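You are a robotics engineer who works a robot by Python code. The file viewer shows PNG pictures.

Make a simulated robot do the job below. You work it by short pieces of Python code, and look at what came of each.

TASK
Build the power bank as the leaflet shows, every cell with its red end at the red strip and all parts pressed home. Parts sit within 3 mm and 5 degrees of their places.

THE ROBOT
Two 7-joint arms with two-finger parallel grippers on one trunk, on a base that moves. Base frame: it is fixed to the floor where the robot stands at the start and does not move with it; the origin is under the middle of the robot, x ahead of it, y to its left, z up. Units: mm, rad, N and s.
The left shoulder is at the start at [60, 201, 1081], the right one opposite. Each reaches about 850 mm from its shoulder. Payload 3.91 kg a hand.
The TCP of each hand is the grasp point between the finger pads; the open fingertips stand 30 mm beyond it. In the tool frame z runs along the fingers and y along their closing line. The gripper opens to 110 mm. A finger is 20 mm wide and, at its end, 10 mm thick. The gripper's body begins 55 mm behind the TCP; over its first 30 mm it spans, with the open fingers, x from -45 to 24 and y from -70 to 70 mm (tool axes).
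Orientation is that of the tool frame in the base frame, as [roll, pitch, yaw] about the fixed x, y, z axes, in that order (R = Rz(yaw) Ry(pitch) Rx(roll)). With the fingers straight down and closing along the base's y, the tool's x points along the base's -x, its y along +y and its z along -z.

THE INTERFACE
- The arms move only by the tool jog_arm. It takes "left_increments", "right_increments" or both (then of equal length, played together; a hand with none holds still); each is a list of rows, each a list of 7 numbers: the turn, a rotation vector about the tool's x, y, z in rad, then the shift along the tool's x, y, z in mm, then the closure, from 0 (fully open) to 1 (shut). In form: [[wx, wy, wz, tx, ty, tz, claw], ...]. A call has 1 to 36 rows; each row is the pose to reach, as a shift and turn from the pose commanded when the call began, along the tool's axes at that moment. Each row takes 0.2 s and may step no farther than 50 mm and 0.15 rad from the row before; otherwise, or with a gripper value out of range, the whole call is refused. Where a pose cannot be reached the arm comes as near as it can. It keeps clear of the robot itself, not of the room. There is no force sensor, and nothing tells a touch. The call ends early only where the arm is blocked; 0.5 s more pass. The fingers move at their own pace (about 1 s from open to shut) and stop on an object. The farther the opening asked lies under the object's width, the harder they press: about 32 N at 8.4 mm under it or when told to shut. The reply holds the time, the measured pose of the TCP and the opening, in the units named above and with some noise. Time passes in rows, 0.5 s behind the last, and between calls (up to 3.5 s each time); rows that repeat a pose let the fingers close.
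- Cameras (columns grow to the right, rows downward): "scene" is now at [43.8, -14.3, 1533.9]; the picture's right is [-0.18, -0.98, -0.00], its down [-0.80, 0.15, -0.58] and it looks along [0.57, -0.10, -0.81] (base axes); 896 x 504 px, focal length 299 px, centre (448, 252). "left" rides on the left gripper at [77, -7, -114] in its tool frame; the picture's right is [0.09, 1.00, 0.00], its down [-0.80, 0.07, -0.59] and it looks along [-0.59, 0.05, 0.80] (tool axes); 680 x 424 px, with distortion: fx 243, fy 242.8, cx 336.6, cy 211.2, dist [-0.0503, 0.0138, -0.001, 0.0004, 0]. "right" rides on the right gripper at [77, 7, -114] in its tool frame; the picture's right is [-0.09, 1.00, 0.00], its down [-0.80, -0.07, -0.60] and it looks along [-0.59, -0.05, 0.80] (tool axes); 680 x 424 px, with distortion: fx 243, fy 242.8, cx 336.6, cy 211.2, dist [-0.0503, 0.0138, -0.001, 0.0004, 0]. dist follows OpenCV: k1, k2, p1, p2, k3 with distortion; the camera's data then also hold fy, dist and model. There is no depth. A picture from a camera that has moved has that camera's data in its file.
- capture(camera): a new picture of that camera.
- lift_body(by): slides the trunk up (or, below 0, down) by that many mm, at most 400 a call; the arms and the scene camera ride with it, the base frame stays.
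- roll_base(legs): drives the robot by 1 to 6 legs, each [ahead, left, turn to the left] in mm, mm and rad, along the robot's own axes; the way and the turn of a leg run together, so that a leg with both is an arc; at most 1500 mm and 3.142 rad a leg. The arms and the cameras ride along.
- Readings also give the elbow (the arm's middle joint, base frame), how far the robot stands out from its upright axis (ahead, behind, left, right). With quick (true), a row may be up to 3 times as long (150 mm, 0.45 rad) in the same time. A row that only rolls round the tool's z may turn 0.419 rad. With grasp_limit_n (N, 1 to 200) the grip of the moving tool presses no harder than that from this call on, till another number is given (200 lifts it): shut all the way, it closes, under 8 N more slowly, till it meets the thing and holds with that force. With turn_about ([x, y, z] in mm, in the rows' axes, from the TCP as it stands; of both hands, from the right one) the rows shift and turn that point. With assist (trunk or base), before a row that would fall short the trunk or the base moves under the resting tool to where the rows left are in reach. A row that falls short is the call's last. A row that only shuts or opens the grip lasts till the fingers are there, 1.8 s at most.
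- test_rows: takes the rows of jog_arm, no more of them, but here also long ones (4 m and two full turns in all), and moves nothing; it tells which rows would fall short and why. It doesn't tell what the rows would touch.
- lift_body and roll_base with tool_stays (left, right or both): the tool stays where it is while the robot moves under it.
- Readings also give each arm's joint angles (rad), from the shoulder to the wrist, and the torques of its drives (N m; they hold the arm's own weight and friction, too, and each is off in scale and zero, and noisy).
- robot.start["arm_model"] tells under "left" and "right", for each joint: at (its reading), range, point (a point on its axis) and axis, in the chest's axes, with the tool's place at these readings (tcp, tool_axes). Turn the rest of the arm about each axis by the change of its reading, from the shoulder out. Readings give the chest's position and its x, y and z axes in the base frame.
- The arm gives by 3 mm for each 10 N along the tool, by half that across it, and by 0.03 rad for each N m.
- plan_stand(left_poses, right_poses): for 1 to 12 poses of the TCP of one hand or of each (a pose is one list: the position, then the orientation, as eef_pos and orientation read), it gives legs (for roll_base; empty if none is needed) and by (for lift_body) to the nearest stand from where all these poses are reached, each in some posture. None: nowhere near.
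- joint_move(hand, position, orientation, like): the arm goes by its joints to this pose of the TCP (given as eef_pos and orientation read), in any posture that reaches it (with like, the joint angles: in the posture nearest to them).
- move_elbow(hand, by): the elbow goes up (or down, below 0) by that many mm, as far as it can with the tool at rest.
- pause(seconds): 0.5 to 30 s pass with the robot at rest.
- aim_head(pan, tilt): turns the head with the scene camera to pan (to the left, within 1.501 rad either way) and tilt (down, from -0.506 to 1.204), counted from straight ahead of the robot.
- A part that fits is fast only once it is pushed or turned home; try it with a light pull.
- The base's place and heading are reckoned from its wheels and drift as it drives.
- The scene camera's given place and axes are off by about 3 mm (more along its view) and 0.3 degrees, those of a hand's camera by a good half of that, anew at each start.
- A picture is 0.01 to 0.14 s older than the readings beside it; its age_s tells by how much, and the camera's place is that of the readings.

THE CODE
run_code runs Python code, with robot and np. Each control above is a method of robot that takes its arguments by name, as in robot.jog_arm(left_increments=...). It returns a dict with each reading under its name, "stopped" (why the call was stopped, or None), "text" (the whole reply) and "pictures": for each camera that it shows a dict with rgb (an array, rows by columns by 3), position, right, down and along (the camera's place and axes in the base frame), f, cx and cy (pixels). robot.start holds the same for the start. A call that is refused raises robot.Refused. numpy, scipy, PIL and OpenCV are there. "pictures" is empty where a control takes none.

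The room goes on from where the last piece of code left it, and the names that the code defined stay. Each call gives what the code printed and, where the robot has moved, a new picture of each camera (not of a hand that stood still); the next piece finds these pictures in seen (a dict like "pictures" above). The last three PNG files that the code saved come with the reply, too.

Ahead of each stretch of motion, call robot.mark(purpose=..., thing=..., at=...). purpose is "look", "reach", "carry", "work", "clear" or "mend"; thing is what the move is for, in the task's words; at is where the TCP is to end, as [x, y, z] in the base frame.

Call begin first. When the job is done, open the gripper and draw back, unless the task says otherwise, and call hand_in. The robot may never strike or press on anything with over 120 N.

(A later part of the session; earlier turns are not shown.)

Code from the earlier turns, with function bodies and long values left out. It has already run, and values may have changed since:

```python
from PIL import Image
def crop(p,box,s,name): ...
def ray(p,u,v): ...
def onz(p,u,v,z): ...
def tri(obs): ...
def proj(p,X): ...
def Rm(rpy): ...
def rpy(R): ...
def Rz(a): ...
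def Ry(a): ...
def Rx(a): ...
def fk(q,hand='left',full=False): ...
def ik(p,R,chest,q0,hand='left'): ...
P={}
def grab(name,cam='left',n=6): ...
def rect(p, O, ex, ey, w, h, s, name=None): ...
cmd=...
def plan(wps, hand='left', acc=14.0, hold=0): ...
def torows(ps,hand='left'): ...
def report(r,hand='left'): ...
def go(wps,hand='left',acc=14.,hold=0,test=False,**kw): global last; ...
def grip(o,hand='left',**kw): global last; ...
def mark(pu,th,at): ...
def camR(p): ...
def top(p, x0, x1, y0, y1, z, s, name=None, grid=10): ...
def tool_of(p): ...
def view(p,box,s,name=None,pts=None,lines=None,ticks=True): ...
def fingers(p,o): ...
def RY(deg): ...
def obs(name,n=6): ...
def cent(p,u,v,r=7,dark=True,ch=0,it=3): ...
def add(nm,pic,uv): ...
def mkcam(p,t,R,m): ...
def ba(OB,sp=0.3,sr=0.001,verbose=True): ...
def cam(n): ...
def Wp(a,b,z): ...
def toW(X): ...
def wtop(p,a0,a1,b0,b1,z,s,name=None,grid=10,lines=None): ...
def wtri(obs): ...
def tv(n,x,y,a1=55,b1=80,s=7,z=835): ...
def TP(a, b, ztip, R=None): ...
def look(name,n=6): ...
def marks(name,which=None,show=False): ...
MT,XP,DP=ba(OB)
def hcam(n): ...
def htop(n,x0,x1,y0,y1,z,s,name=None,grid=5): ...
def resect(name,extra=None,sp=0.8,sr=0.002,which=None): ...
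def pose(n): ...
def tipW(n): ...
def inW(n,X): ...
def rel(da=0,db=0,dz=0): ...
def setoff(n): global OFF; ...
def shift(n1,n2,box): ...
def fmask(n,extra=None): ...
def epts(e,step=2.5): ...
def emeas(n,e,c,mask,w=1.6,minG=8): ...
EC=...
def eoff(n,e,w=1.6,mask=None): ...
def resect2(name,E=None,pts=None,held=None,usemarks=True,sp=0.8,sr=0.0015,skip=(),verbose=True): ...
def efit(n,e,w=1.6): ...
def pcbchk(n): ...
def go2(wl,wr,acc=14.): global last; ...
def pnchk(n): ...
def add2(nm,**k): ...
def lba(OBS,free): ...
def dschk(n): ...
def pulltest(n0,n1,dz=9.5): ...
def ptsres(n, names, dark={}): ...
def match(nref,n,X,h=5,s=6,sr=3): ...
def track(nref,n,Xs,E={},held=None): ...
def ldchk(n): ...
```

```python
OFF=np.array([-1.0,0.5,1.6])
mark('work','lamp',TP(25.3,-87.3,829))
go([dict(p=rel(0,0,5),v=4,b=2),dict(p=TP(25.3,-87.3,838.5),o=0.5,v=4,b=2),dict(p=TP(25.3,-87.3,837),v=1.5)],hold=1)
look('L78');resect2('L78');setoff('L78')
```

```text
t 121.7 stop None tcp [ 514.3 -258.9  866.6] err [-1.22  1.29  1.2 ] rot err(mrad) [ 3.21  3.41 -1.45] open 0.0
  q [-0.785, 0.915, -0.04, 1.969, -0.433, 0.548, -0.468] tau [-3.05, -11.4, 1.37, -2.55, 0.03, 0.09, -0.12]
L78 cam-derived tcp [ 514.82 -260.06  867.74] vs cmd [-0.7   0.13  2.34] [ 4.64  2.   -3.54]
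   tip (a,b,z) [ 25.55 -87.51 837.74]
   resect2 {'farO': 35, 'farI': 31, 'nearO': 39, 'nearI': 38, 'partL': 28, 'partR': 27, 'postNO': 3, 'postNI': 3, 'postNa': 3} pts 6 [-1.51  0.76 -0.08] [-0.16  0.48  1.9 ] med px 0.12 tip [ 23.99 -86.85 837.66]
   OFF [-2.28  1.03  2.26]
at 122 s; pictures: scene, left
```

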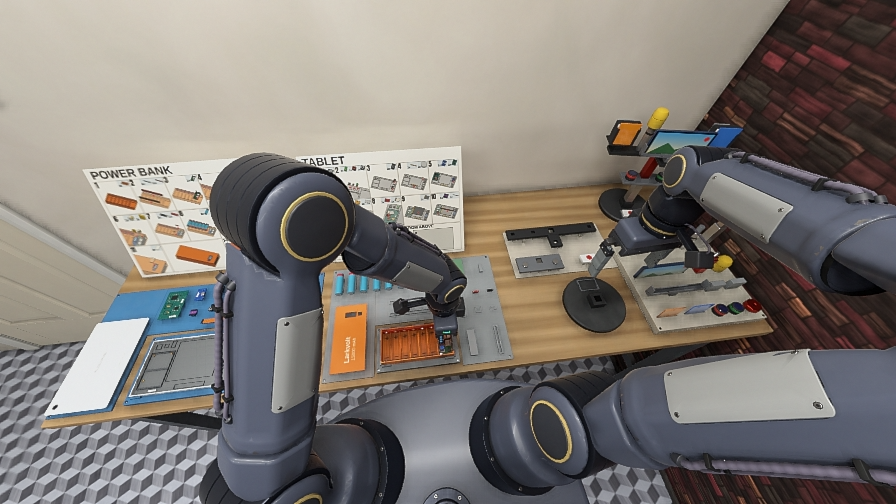

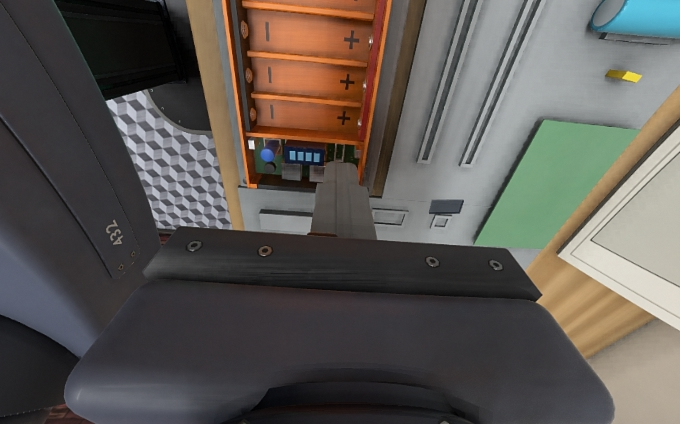

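```python
go([dict(p=rel(0.8,-0.3,-14.6),v=3)],hold=1)
look('L79');resect2('L79')
ims=[wtop(n,185,215,-25,5,816,12,None,5) for n in ('L5','L6','L16','L77')]
Image.fromarray(np.hstack(ims)).save('a.png')
for n in ('L5','L6','L16','L77'): print(toW(cam(n)['position']))
```

```text
t 123.3 stop None tcp [ 514.7 -259.1  858.4] err [-1.6   1.44  7.6 ] rot err(mrad) [ 2.15  2.47 -2.45] open 0.0
  q [-0.782, 0.942, -0.047, 1.962, -0.44, 0.525, -0.466] tau [-1.28, -3.65, -0.1, -0.68, -0.12, -0.79, -0.06]
L79 cam-derived tcp [ 515.42 -259.49  859.76] vs cmd [-0.88  1.05  8.96] [ 1.76  0.94 -3.8 ]
   tip (a,b,z) [ 26.15 -86.99 829.76]
   resect2 {'farO': 32, 'farI': 28, 'nearO': 39, 'nearI': 38, 'partL': 28, 'partR': 25, 'postNO': 3, 'postNI': 3, 'postNa': 3} pts 6 [-0.75 -0.7  -0.55] [ 0.3  -0.27  2.18] med px 0.11 tip [ 25.46 -87.72 829.21]
[ 81.52  63.61 995.78]
[ 81.42  59.7  960.96]
[115.87  59.38 959.19]
[ 17.24 -17.68 979.1 ]
at 123 s; pictures: scene, left, a.png
```

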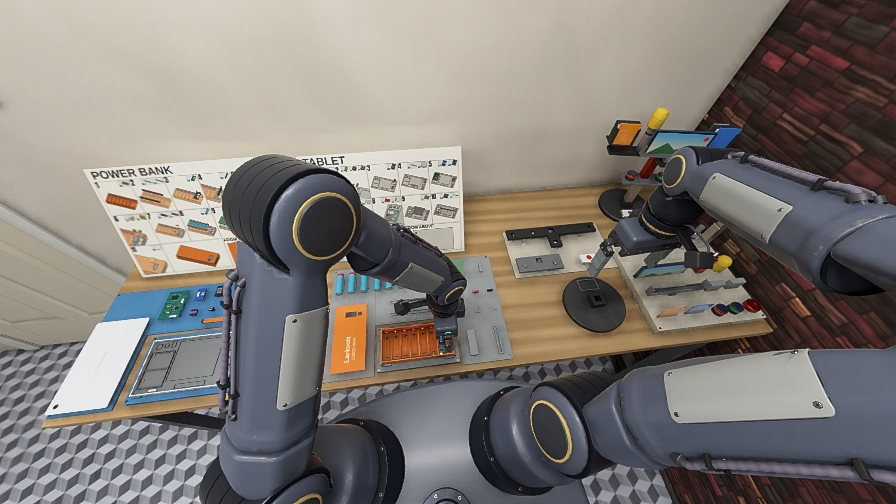

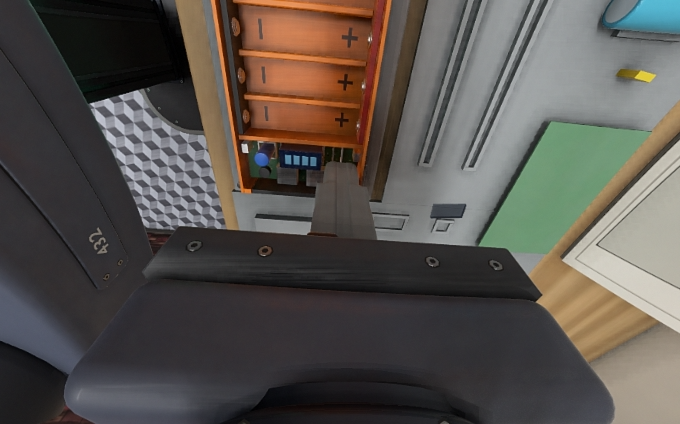

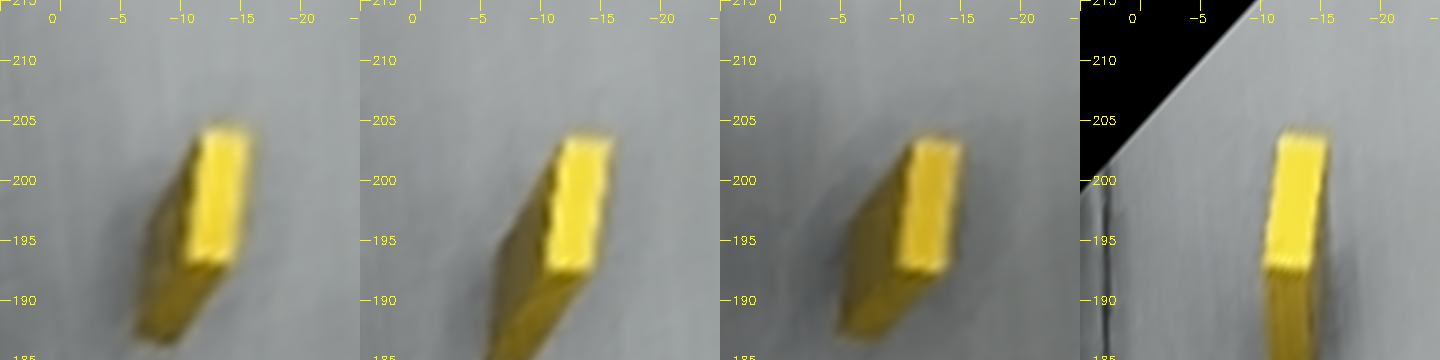

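```python
OFF=np.array([-0.8,0.5,0.8])
mark('reach','fuse',TP(198.1,-12.8,813.3))
go([dict(p=TP(25.6,-87.5,856),v=16,b=14),dict(p=TP(198.1,-12.8,850),R=RY(-97.5),o=18,b=14),dict(p=TP(198.1,-12.8,824),v=12)],hold=1)
look('L80')
c=cam('L16')
LM2=[XP['shNL'],XP['shFL']]
view(P['L80'],(230,20,480,220),5.4,'a.png',)
wtop('L80',185,215,-25,5,816,16,'b.png',5);
```

```text
t 126.4 stop None tcp [ 692.5 -192.9  854.4] err [0.27 3.17 1.2 ] rot err(mrad) [ 5.2   5.7  -7.54] open 18.1
  q [-0.375, 1.031, 0.005, 1.513, -0.473, 0.796, -1.014] tau [-4.82, -14.27, 1.81, -3.47, 0.01, 0.04, -0.07]
L80 cam-derived tcp [ 692.19 -196.06  855.8 ] vs cmd [-0.04  0.01  2.6 ] [ 7.21  5.71 -6.12]
   tip (a,b,z) [198.7  -13.04 825.8 ]
at 126 s; pictures: scene, left, a.png, b.png
```

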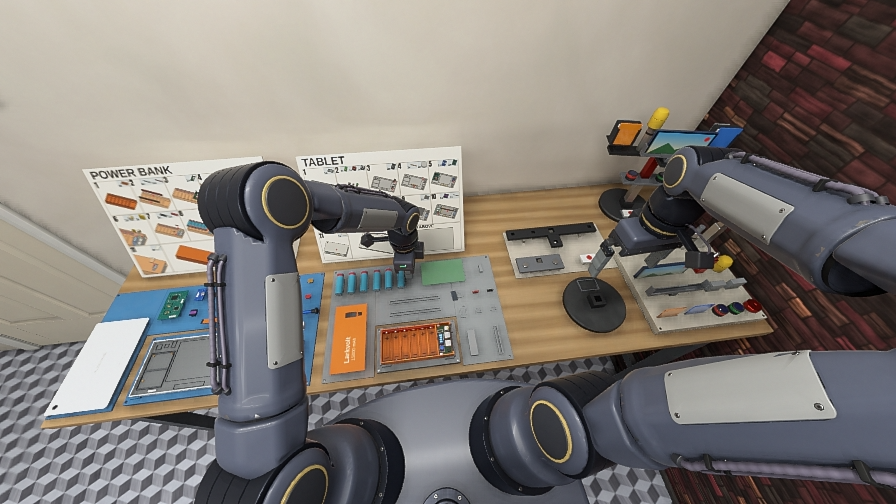

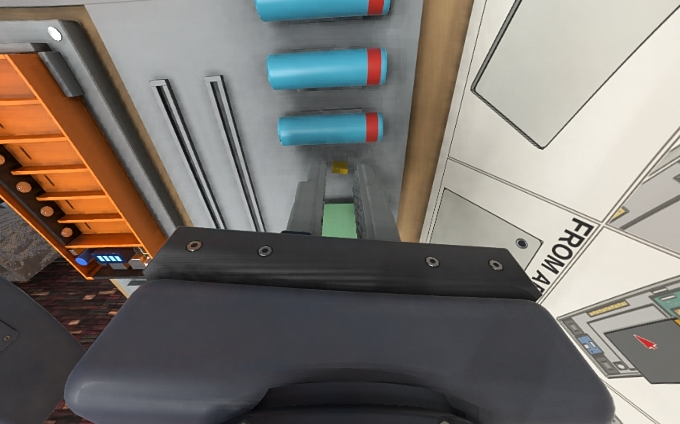

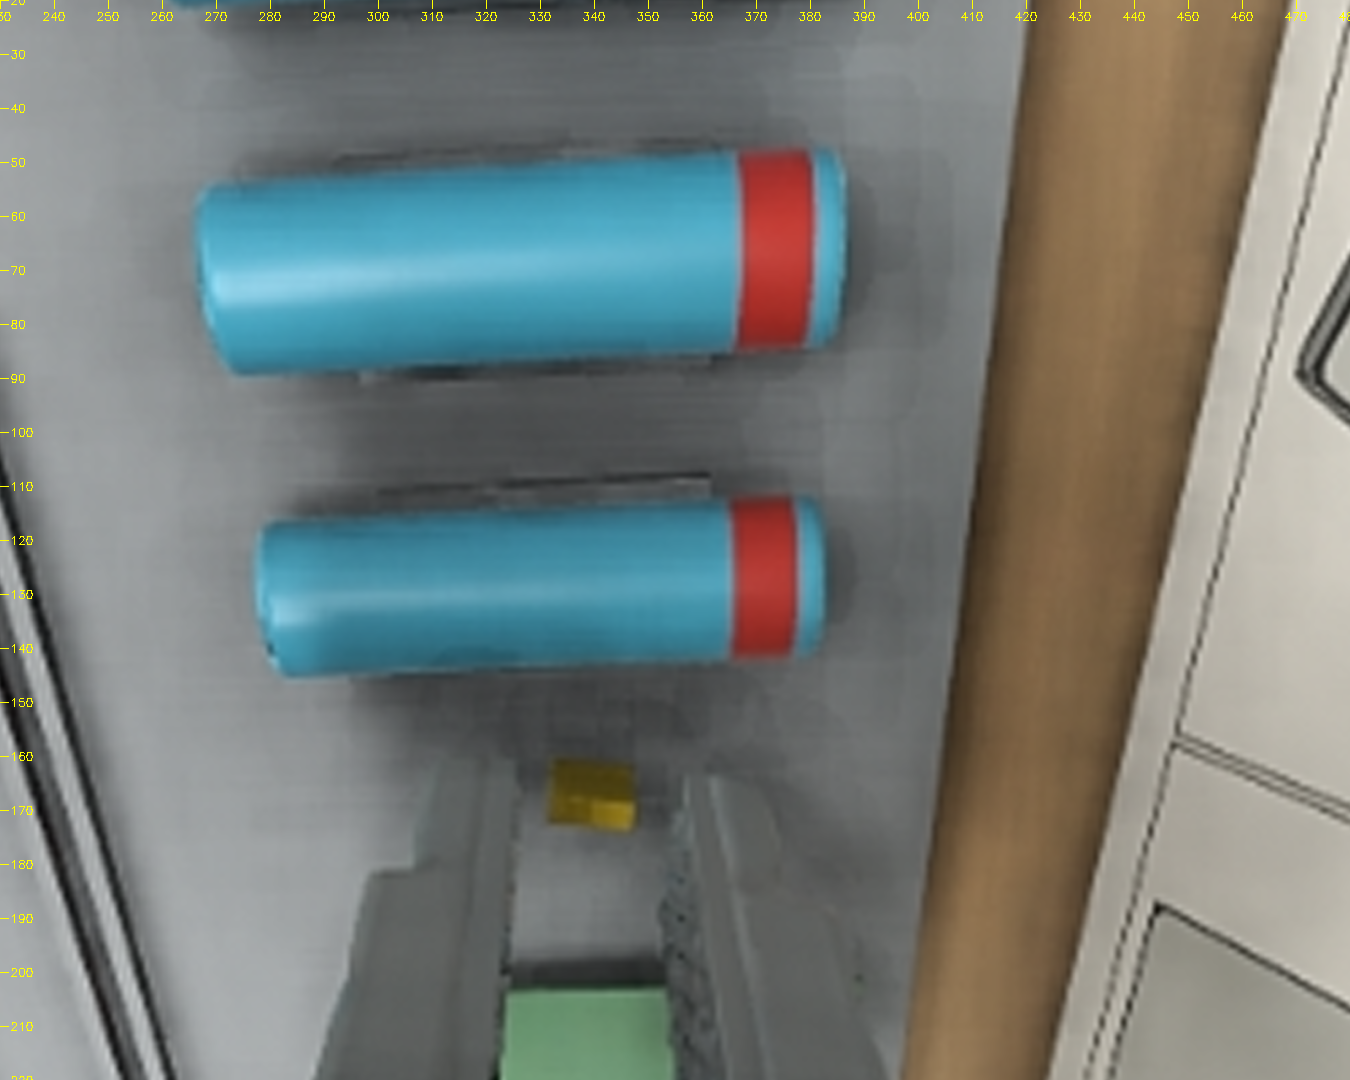

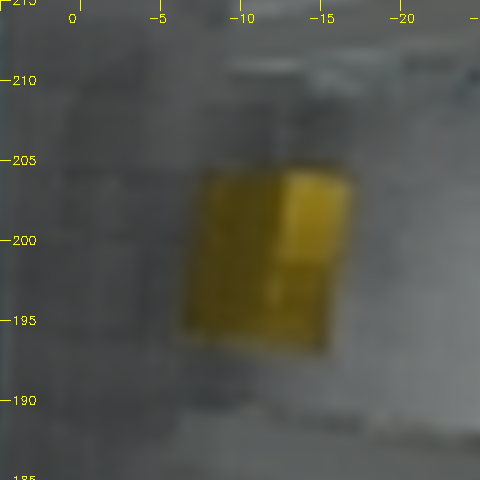

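```python
fp=(Wp(198.1,-12.8,816),proj(cam('L80'),Wp(198.6,-14.3,816))[0])
resect2('L80',pts=[fp]);setoff('L80')
go([dict(p=TP(198.1,-12.8,813.4),o=16,v=6)],acc=5,hold=1)
look('L81')
c=cam('L80');LM3=[onz(c,55,33,812),onz(c,160,83,809),onz(c,214,79,809),onz(c,373,50,815),onz(c,371,113,815),onz(c,340,170,816)]
track('L80','L81',LM3,E=EC)
htop('L81',-15,20,-14,14,27.3,16,'a.png');
```

```text
resect2 {'farO': 49, 'farI': 50, 'nearO': 34, 'nearI': 34, 'partL': 27, 'partR': 26, 'postNO': 3, 'postNI': 3, 'postNa': 3} pts 4 [-0.42  0.88 -0.76] [ 0.61 -0.81  0.92] med px 0.11 tip [198.26 -12.17 825.04]
   OFF [-0.61  1.12  1.84]
t 127.7 stop None tcp [ 691.9 -195.4  843.6] err [-0.14  1.29  2.04] rot err(mrad) [-1.85  0.96 -4.56] open 17.2
  q [-0.372, 1.051, 0.002, 1.52, -0.48, 0.763, -1.007] tau [-4.88, -13.55, 1.85, -3.39, -0.02, 0.03, -0.06]
L81 cam-derived tcp [ 691.16 -195.55  843.9 ] vs cmd [-0.88  1.14  2.35] [ 0.36  3.99 -5.17]
   tip (a,b,z) [197.71 -12.79 813.91]
   resect2 {'farO': 47, 'farI': 47, 'nearO': 28, 'nearI': 28, 'partL': 26, 'partR': 26, 'postNO': 3, 'postNI': 3, 'postNa': 3} pts 6 [-1.03 -0.43  0.4 ] [ 0.08 -2.14  1.89] med px 0.1 tip [196.77 -13.28 814.31]
at 128 s; pictures: scene, left, a.png
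```

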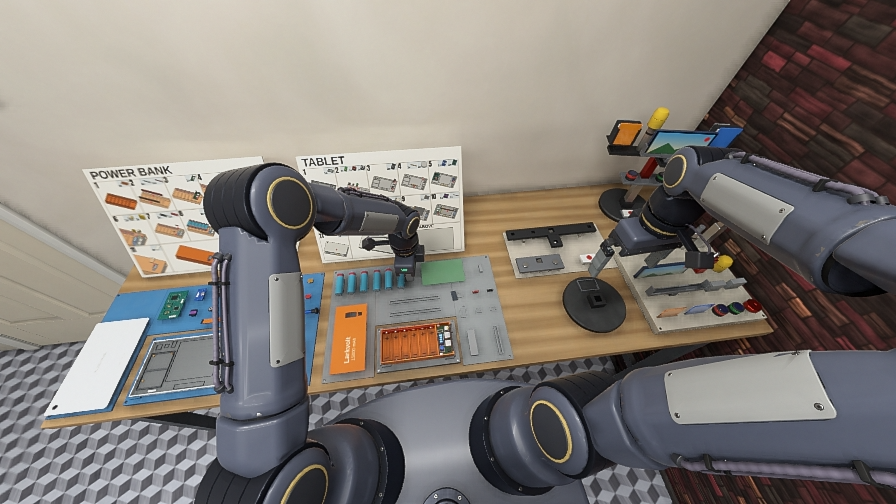

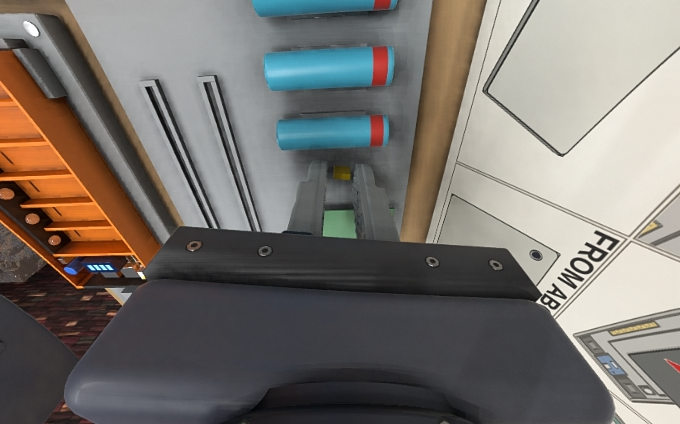

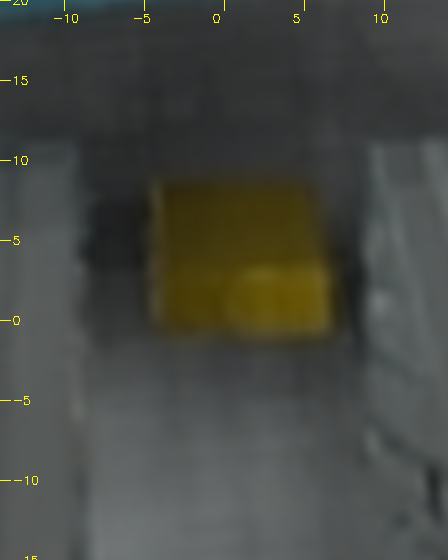

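```python
go([dict(p=rel(0.7,0.1,-0.6),v=1.5)])
grip(7.0,grasp_limit_n=12)
look('L82');track('L80','L82',LM3[:5],E=EC)
p_=cmd['left'][0].copy()
OFF=np.array([-1.2,0.6,1.6])
t=TP(23.9,-76.1,837.5)
mark('carry','fuse',TP(23.9,-76.1,830.3))
go([dict(p=p_+[0,0,42],v=18,b=14),dict(p=TP(23.9,-76.1,856),R=RY(0),b=7),dict(p=t,v=5)],acc=12,hold=1)
look('L83')
FSbox=[[(x,y,z) for x in(-2,4) for y in(-6,6) for z in (27,41)]]
resect2('L83',held=FSbox);setoff('L83')
ims=[htop('L82',-15,20,-14,14,27.8,16),htop('L83',-15,20,-14,14,27.8,16),np.rot90(wtop('L83',5,40,-90,-62,822.8,16,None,5),2)]
Image.fromarray(np.hstack(ims)).save('a.png')
```

```text
t 128.6 stop None tcp [ 691.  -195.4  843.5] err [-1.75  1.24  2.54] rot err(mrad) [ 2.05  5.3  -4.55] open 17.4
  q [-0.372, 1.054, 0.002, 1.515, -0.478, 0.768, -1.009] tau [-5.08, -14.24, 1.99, -3.03, 0.0, -0.03, -0.07]
t 129.4 stop None tcp [ 690.7 -195.9  843. ] err [-2.05  0.74  2.04] rot err(mrad) [ 1.47 -2.93 -2.56] open 10.3
  q [-0.375, 1.052, -0.002, 1.522, -0.482, 0.757, -1.002] tau [-5.29, -14.46, 1.53, -2.97, -0.1, -0.08, -0.02]
L82 cam-derived tcp [ 691.77 -196.78  843.63] vs cmd [-0.98 -0.15  2.67] [ 0.99  0.75 -4.7 ]
   tip (a,b,z) [198.48 -13.96 813.63]
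   resect2 {'farO': 47, 'farI': 48, 'nearO': 27, 'nearI': 27, 'partL': 27, 'partR': 26, 'postNO': 3, 'postNI': 3, 'postNa': 3} pts 5 [-1.49  0.22 -0.34] [ 0.94 -2.77  1.32] med px 0.1 tip [197.06 -13.8  813.29]
t 134.1 stop None tcp [ 513.9 -247.5  867.5] err [-1.09  1.53  1.6 ] rot err(mrad) [ 4.01  6.77 -2.26] open 10.2
  q [-1.035, 0.942, -0.37, 1.997, 0.106, 0.494, 0.614] tau [-2.58, -10.65, -0.7, -2.45, 0.02, -0.06, -0.03]
L83 cam-derived tcp [ 513.61 -247.37  867.98] vs cmd [-1.38  1.66  2.08] [ 1.67  6.84 -3.65]
   tip (a,b,z) [ 23.45 -75.02 837.98]
   resect2 {'farO': 42, 'farI': 41, 'nearO': 65, 'nearI': 64, 'leftO': 29, 'leftI': 28, 'partL': 19, 'partR': 19, 'postNO': 3, 'postNI': 3, 'postNa': 3} pts 9 [ 0.02 -0.77  0.53] [ 0.11 -0.14 -0.23] med px 0.12 tip [ 23.51 -75.78 838.51]
   OFF [-1.57  0.94  2.61]
at 134 s; pictures: scene, left, a.png
```

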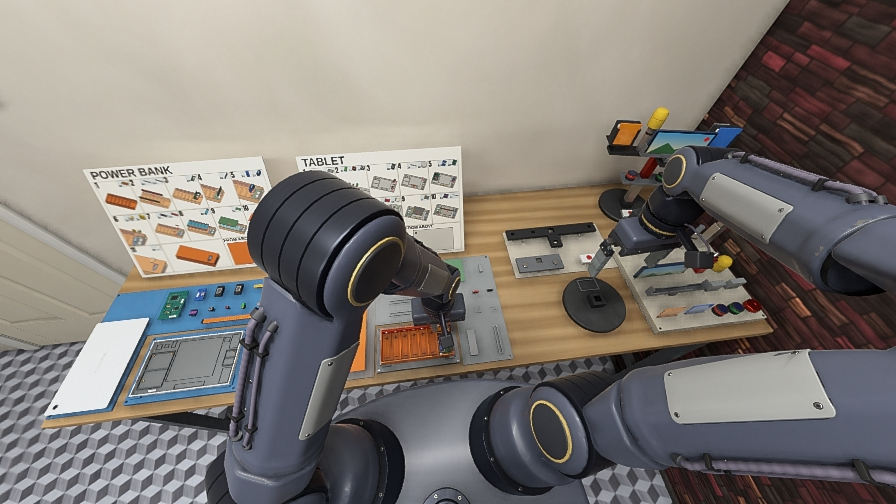

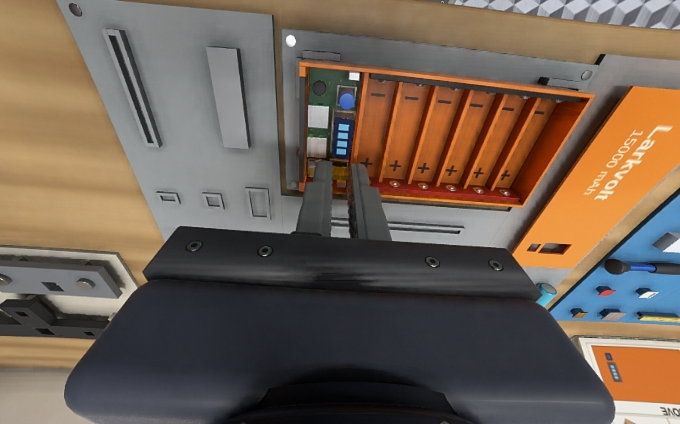

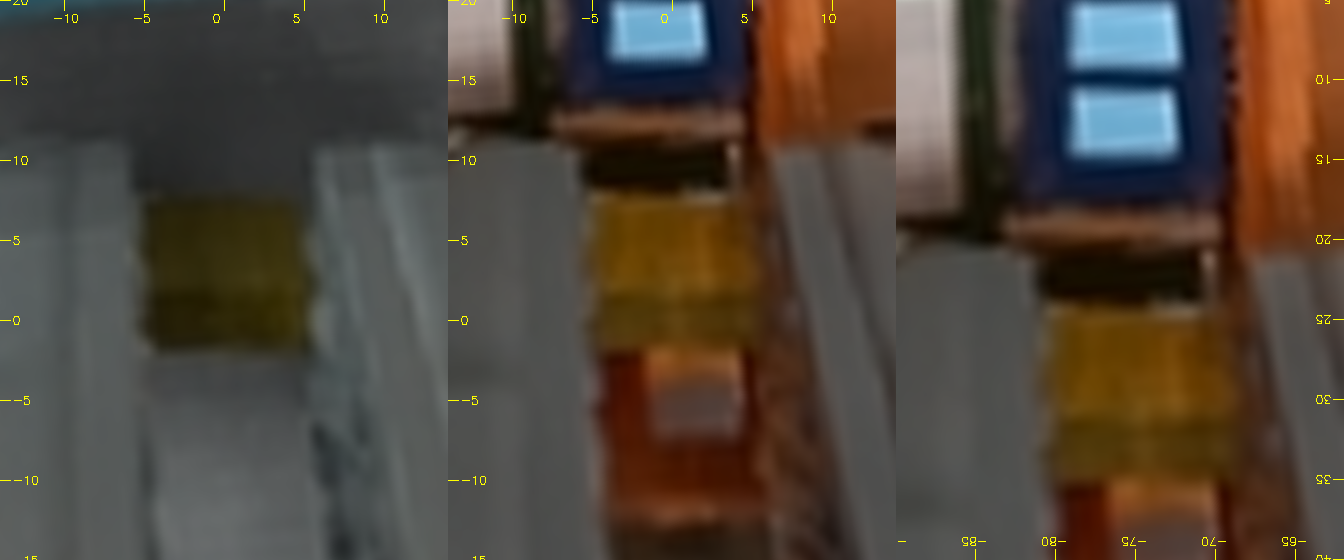

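```python
import inspect
print(cmd, OFF, FSbox)
from PIL import Image
Image.fromarray(P['L83']['rgb']).resize((1360,848),Image.LANCZOS).save('cur.png')
```

```text
{'left': [array([ 514.99, -249.03,  865.9 ]), array([[-1.  ,  0.06,  0.  ],
       [ 0.06,  1.  ,  0.  ],
       [ 0.  ,  0.  , -1.  ]]), 7.0], 'right': [array([ 492.3, -611.6, 1068.5]), array([[-1.,  0.,  0.],
       [ 0.,  1.,  0.],
       [ 0.,  0., -1.]]), 110.0]} [-1.57  0.94  2.61] [[(-2, -6, 27), (-2, -6, 41), (-2, 6, 27), (-2, 6, 41), (4, -6, 27), (4, -6, 41), (4, 6, 27), (4, 6, 41)]]
at 134 s; pictures: cur.png
```

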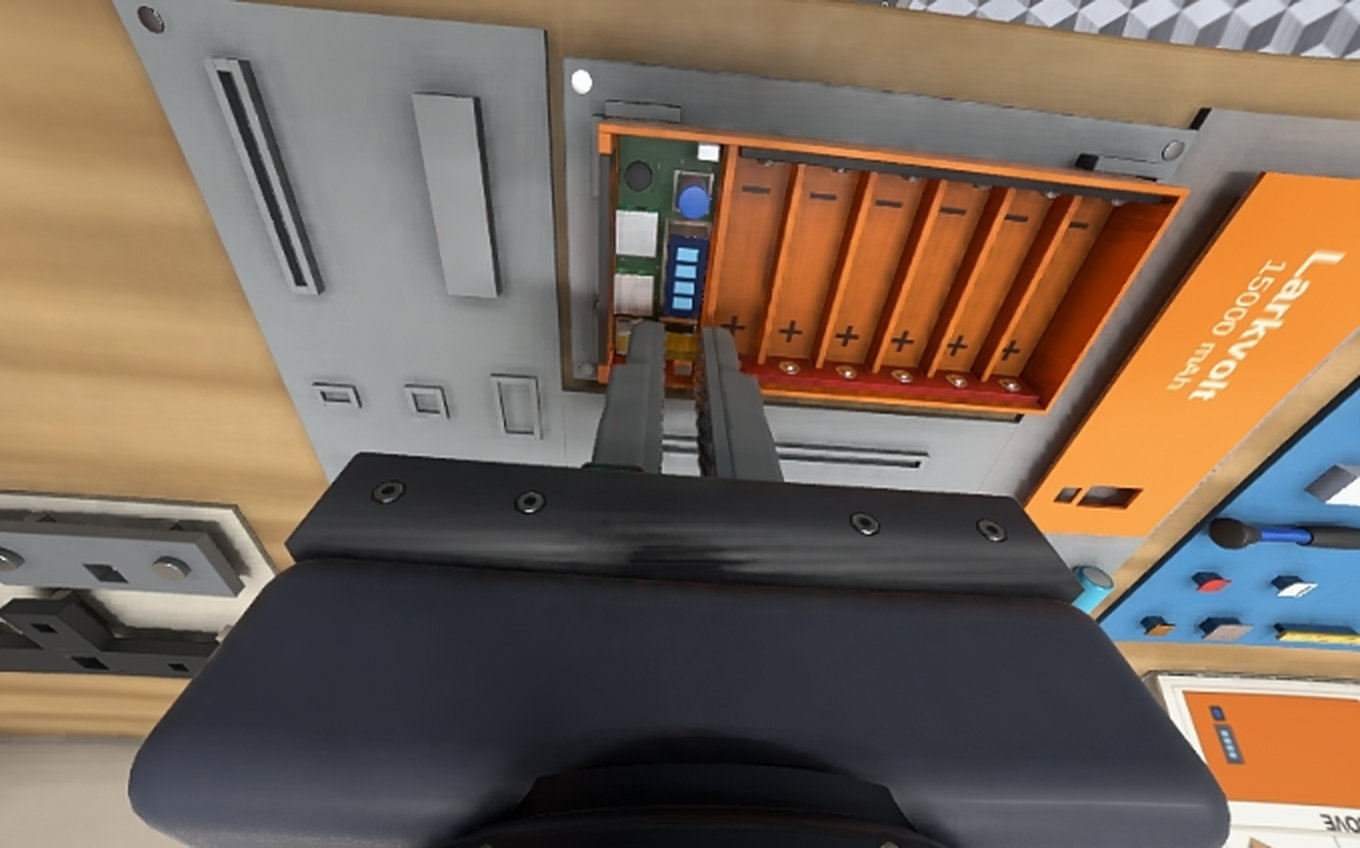

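```python
sock=[Wp(22.9-2.45,-76.1-5.9,822.5),Wp(22.9-2.45,-76.1+5.9,822.5),Wp(22.9+2.45,-76.1+5.9,822.5),Wp(22.9+2.45,-76.1-5.9,822.5),Wp(22.9-2.45,-76.1-5.9,822.5)]
a=view(cam('L83'),(300,130,390,200),10)
b=view(cam('L83'),(300,130,390,200),10,lines=[sock])
Image.fromarray(np.hstack([a,b])).save('a.png')
print(inW('L83',[(1.9,-5.2,39.5),(1.9,5.8,39.5),(-1.9,-5.2,39.5),(-1.9,5.8,39.5)]))
```

```text
[[ 21.53 -80.96 829.01]
 [ 21.57 -69.96 829.03]
 [ 25.33 -80.98 828.99]
 [ 25.37 -69.98 829.  ]]
at 134 s; pictures: a.png
```

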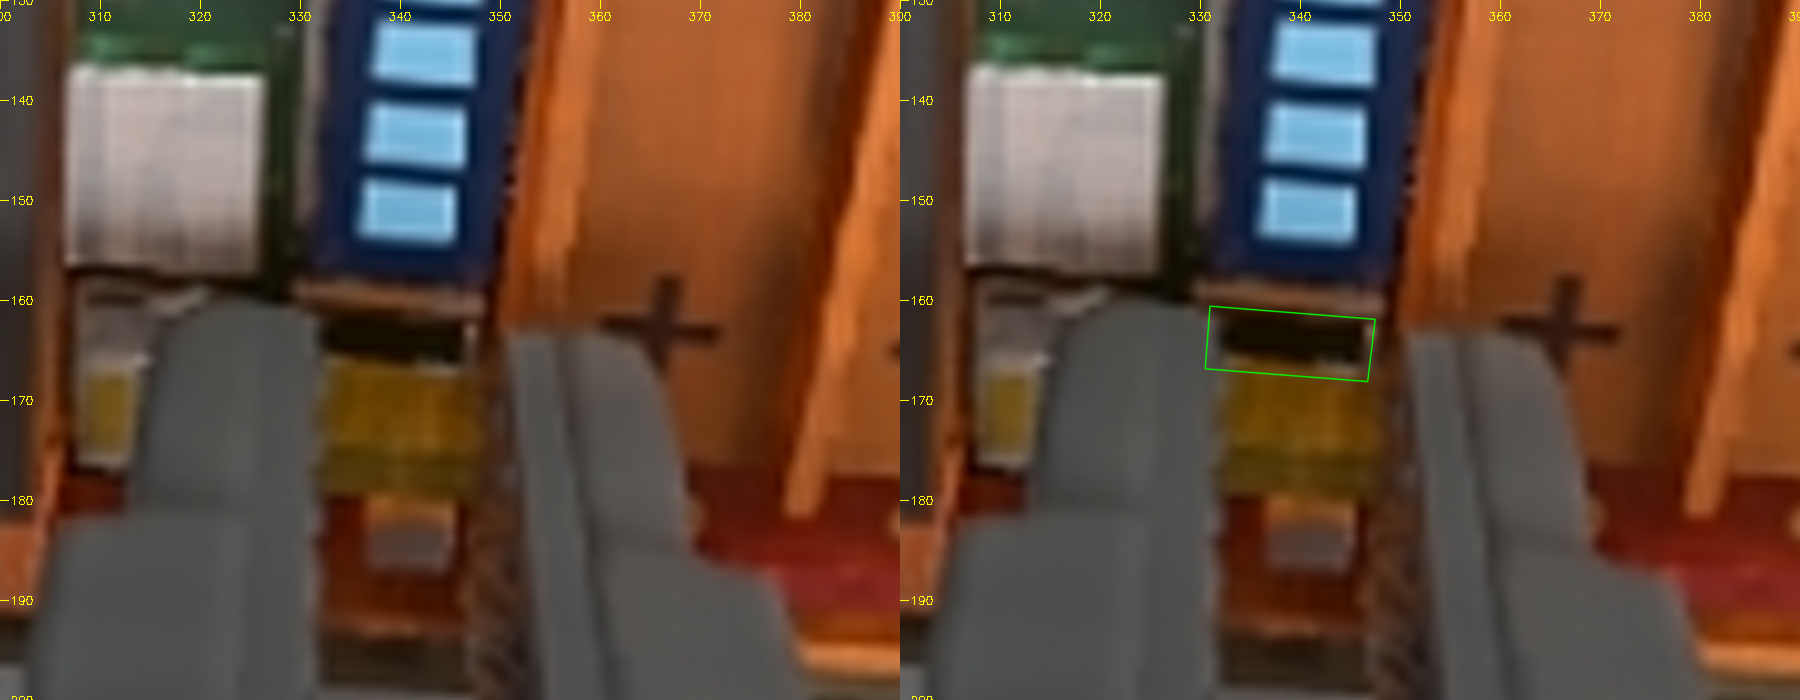

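```python
p=rel(-0.6,-0.55,-5.7)
mark('carry','fuse',p)
go([dict(p=p,v=3)],hold=1)
look('L84');resect2('L84',held=FSbox);setoff('L84')
print(inW('L84',[(1.9,-5.2,39.5),(1.9,5.8,39.5),(-1.9,-5.2,39.5),(-1.9,5.8,39.5)]))
a=view(cam('L84'),(300,130,390,200),10)
b=view(cam('L84'),(300,130,390,200),10,lines=[sock])
Image.fromarray(np.hstack([a,b])).save('a.png')
```

```text
t 135.2 stop None tcp [ 513.3 -249.   861.1] err [-1.06  0.54  0.9 ] rot err(mrad) [ 2.01  6.89 -2.26] open 10.2
  q [-1.028, 0.96, -0.363, 1.993, 0.11, 0.478, 0.614] tau [-2.94, -10.23, -0.53, -2.43, 0.04, -0.02, -0.06]
L84 cam-derived tcp [ 513.68 -249.82  861.3 ] vs cmd [-0.67 -0.28  1.1 ] [ 2.36  5.27 -2.76]
   tip (a,b,z) [ 23.72 -77.44 831.3 ]
   resect2 {'farO': 40, 'farI': 42, 'nearO': 66, 'nearI': 64, 'leftO': 29, 'leftI': 28, 'partL': 18, 'partR': 18, 'postNO': 3, 'postNI': 3, 'postNa': 3} pts 9 [-0.17  0.23  1.11] [-0.1   0.31 -1.05] med px 0.2 tip [ 23.53 -77.22 832.41]
   OFF [-1.01  0.02  2.21]
[[ 21.55 -82.4  822.91]
 [ 21.6  -71.4  822.94]
 [ 25.35 -82.41 822.89]
 [ 25.4  -71.41 822.91]]
at 135 s; pictures: scene, left, a.png
```

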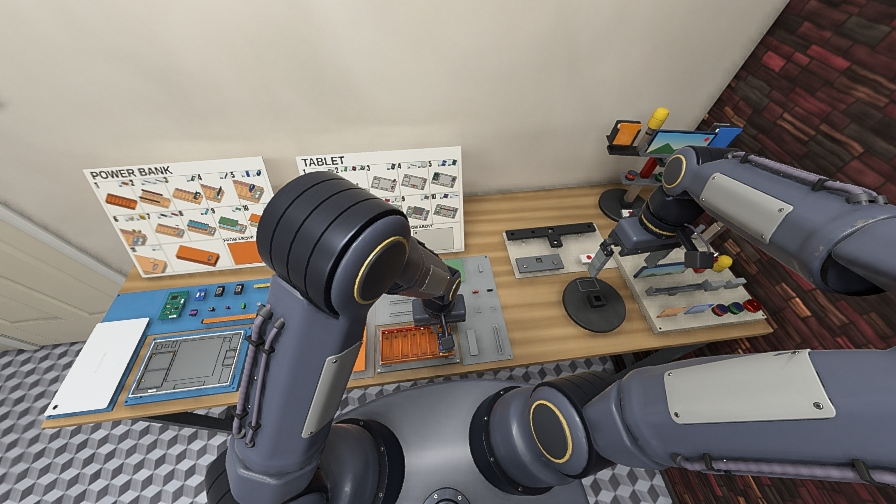

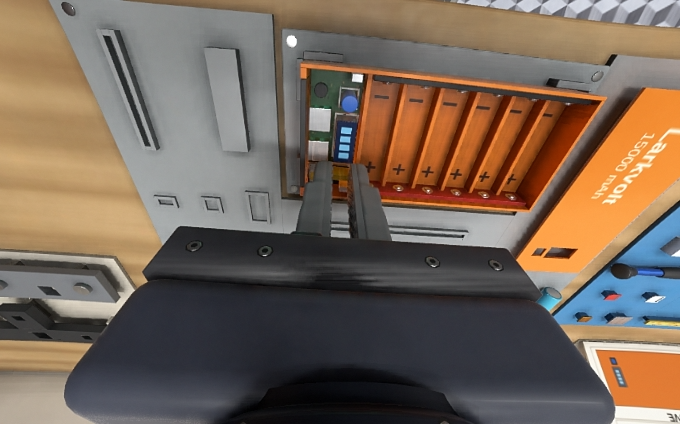

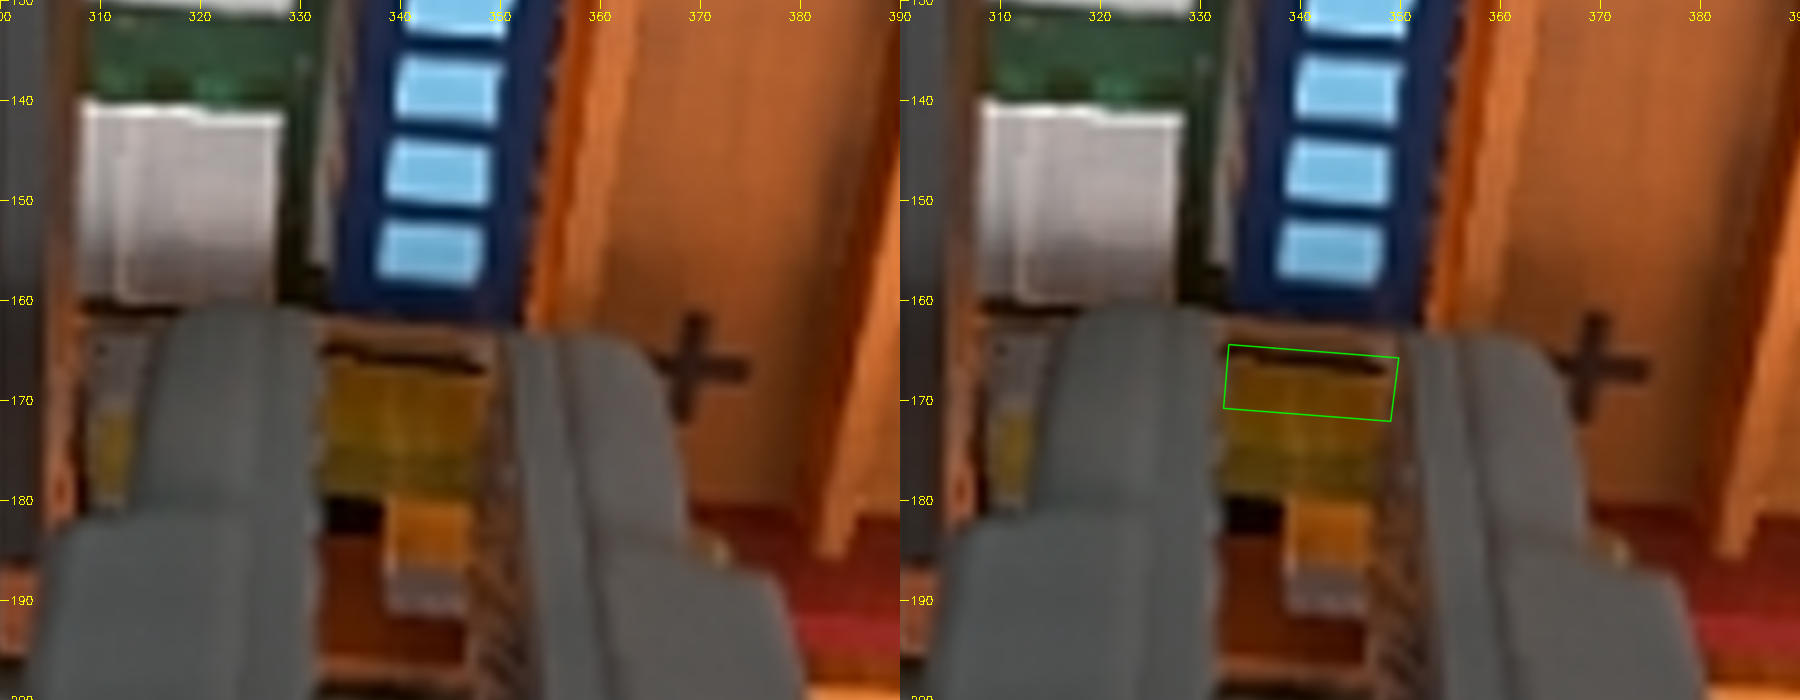

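```python
go([dict(p=rel(-0.45,0.4,0),v=2)],hold=1)
look('L85');resect2('L85',held=FSbox);setoff('L85')
print(inW('L85',[(1.9,-5.2,39.5),(1.9,5.8,39.5),(-1.9,-5.2,39.5),(-1.9,5.8,39.5)]))
a=view(cam('L85'),(300,130,390,200),10)
b=view(cam('L85'),(300,130,390,200),10,lines=[sock])
Image.fromarray(np.hstack([a,b])).save('a.png')
```

```text
t 135.7 stop None tcp [ 513.  -247.8  860.5] err [-0.93  1.32  0.3 ] rot err(mrad) [ 2.01  6.89 -2.26] open 10.2
  q [-1.028, 0.96, -0.363, 2.0, 0.108, 0.471, 0.614] tau [-2.31, -10.92, -0.68, -1.84, -0.03, -0.06, -0.1]
L85 cam-derived tcp [ 513.35 -248.45  861.61] vs cmd [-0.58  0.66  1.41] [ 1.72  3.81 -3.53]
   tip (a,b,z) [ 23.35 -76.11 831.61]
   resect2 {'farO': 42, 'farI': 40, 'nearO': 66, 'nearI': 64, 'leftO': 29, 'leftI': 28, 'partL': 18, 'partR': 18, 'postNO': 3, 'postNI': 3, 'postNa': 3} pts 9 [-0.4   0.18  0.12] [0.26 0.13 0.76] med px 0.13 tip [ 22.94 -75.95 831.73]
   OFF [-1.1   0.9   1.53]
[[ 20.98 -81.12 822.23]
 [ 21.01 -70.12 822.24]
 [ 24.78 -81.13 822.21]
 [ 24.81 -70.13 822.23]]
at 136 s; pictures: scene, a.png
```

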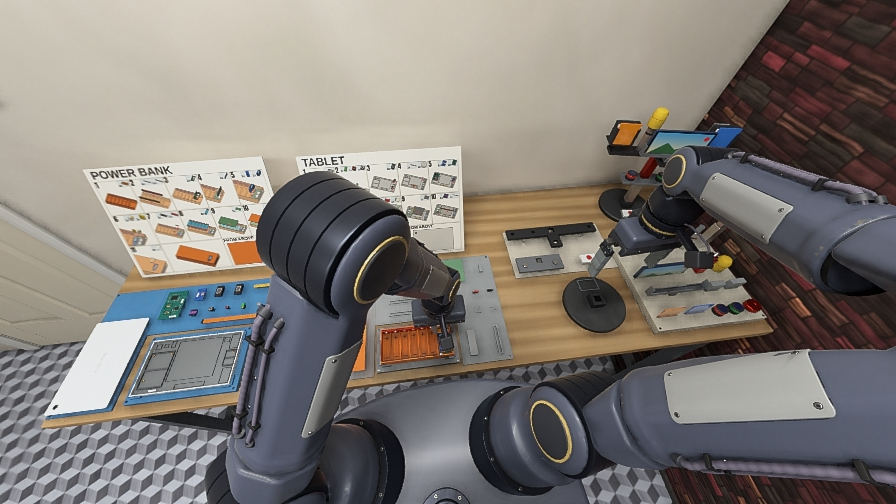

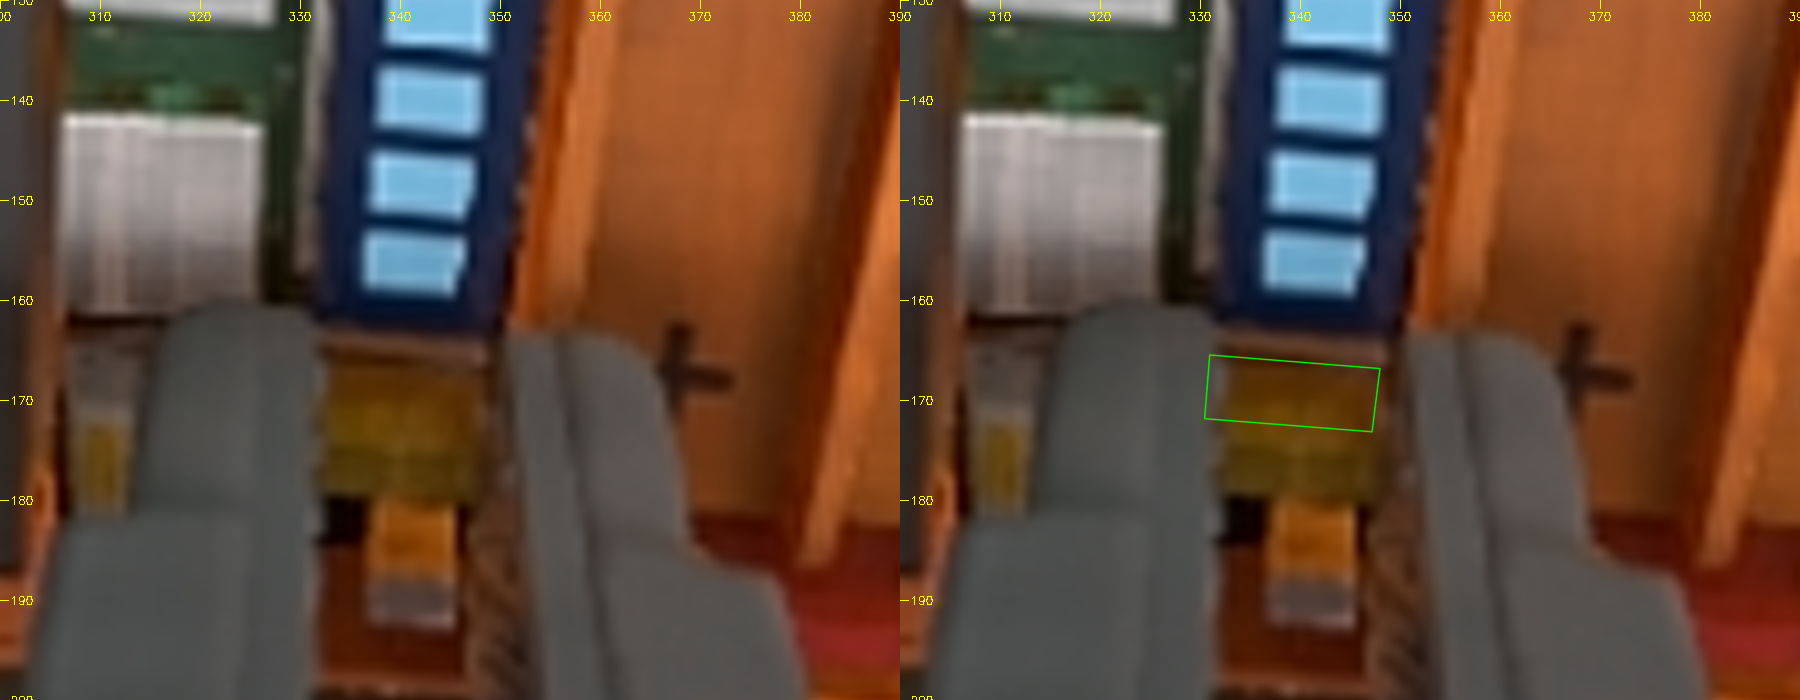

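```python
go([dict(p=rel(0,-0.1,-1.8),v=2)],hold=1)
look('L86');resect2('L86',held=FSbox);setoff('L86')
print(inW('L86',[(1.9,-5.2,39.5),(1.9,5.8,39.5),(-1.9,-5.2,39.5),(-1.9,5.8,39.5)]))
a=view(cam('L85'),(300,130,390,200),10)
b=view(cam('L86'),(300,130,390,200),10)
Image.fromarray(np.hstack([a,b])).save('a.png')
```

```text
t 136.2 stop None tcp [ 513.2 -248.2  859.8] err [-0.72  1.02  1.4 ] rot err(mrad) [ 2.01  6.89 -2.26] open 10.2
  q [-1.026, 0.963, -0.363, 1.995, 0.11, 0.473, 0.614] tau [-2.05, -9.74, -0.73, -2.51, -0.05, -0.19, -0.1]
L86 cam-derived tcp [ 513.2  -248.72  860.68] vs cmd [-0.72  0.49  2.28] [ 1.65  6.87 -2.99]
   tip (a,b,z) [ 23.12 -76.39 830.68]
   resect2 {'farO': 42, 'farI': 42, 'nearO': 66, 'nearI': 64, 'leftO': 29, 'leftI': 28, 'partL': 18, 'partR': 17, 'postNO': 3, 'postNI': 3, 'postNa': 3} pts 9 [ 0.14 -0.4   0.54] [-0.38  0.04  0.41] med px 0.19 tip [ 23.29 -76.8  831.21]
   OFF [-0.79  0.13  2.81]
[[ 21.31 -81.98 821.72]
 [ 21.34 -70.98 821.73]
 [ 25.11 -81.99 821.7 ]
 [ 25.14 -70.99 821.71]]
at 136 s; pictures: scene, a.png
```

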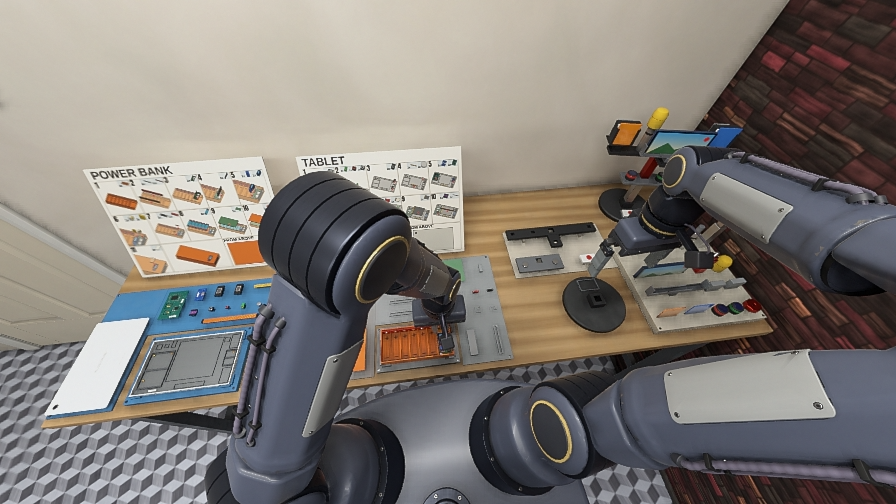

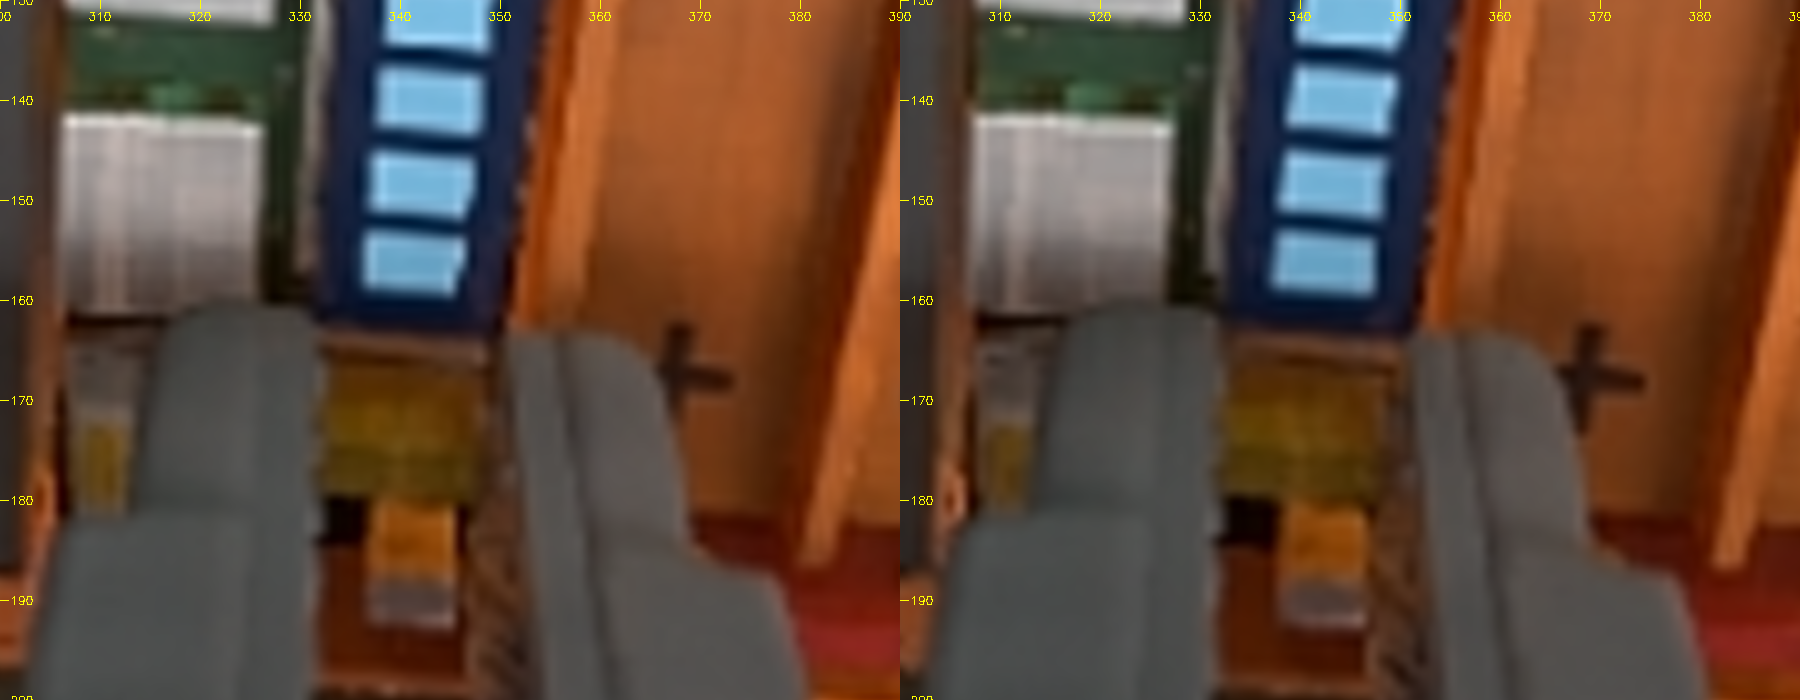

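```python
go([dict(p=rel(-0.15,0.3,-0.9),v=2)],hold=1)
look('L87');resect2('L87',held=FSbox);setoff('L87')
print(inW('L87',[(1.9,-5.2,39.5),(1.9,5.8,39.5),(-1.9,-5.2,39.5),(-1.9,5.8,39.5)]))
a=view(cam('L86'),(300,130,390,200),10)
b=view(cam('L87'),(300,130,390,200),10)
Image.fromarray(np.hstack([a,b])).save('a.png')
```

```text
t 136.7 stop None tcp [ 513.3 -248.1  859.7] err [-0.49  0.81  2.2 ] rot err(mrad) [ 1.89  4.89 -2.26] open 10.2
  q [-1.026, 0.963, -0.363, 1.995, 0.11, 0.471, 0.614] tau [-2.41, -9.35, -1.0, -1.56, -0.03, -0.2, -0.06]
L87 cam-derived tcp [ 513.32 -248.77  860.45] vs cmd [-0.48  0.14  2.95] [ 1.17  5.87 -2.87]
   tip (a,b,z) [ 23.27 -76.44 830.45]
   resect2 {'farO': 42, 'farI': 42, 'nearO': 66, 'nearI': 64, 'leftO': 29, 'leftI': 28, 'partL': 17, 'partR': 18, 'postNO': 3, 'postNI': 3, 'postNa': 3} pts 9 [ 0.07 -0.31  0.47] [-0.21 -0.37 -0.33] med px 0.19 tip [ 23.37 -76.75 830.92]
   OFF [-0.57 -0.14  3.42]
[[ 21.4  -81.94 821.43]
 [ 21.44 -70.94 821.43]
 [ 25.2  -81.95 821.41]
 [ 25.24 -70.95 821.41]]
at 137 s; pictures: scene, a.png
```

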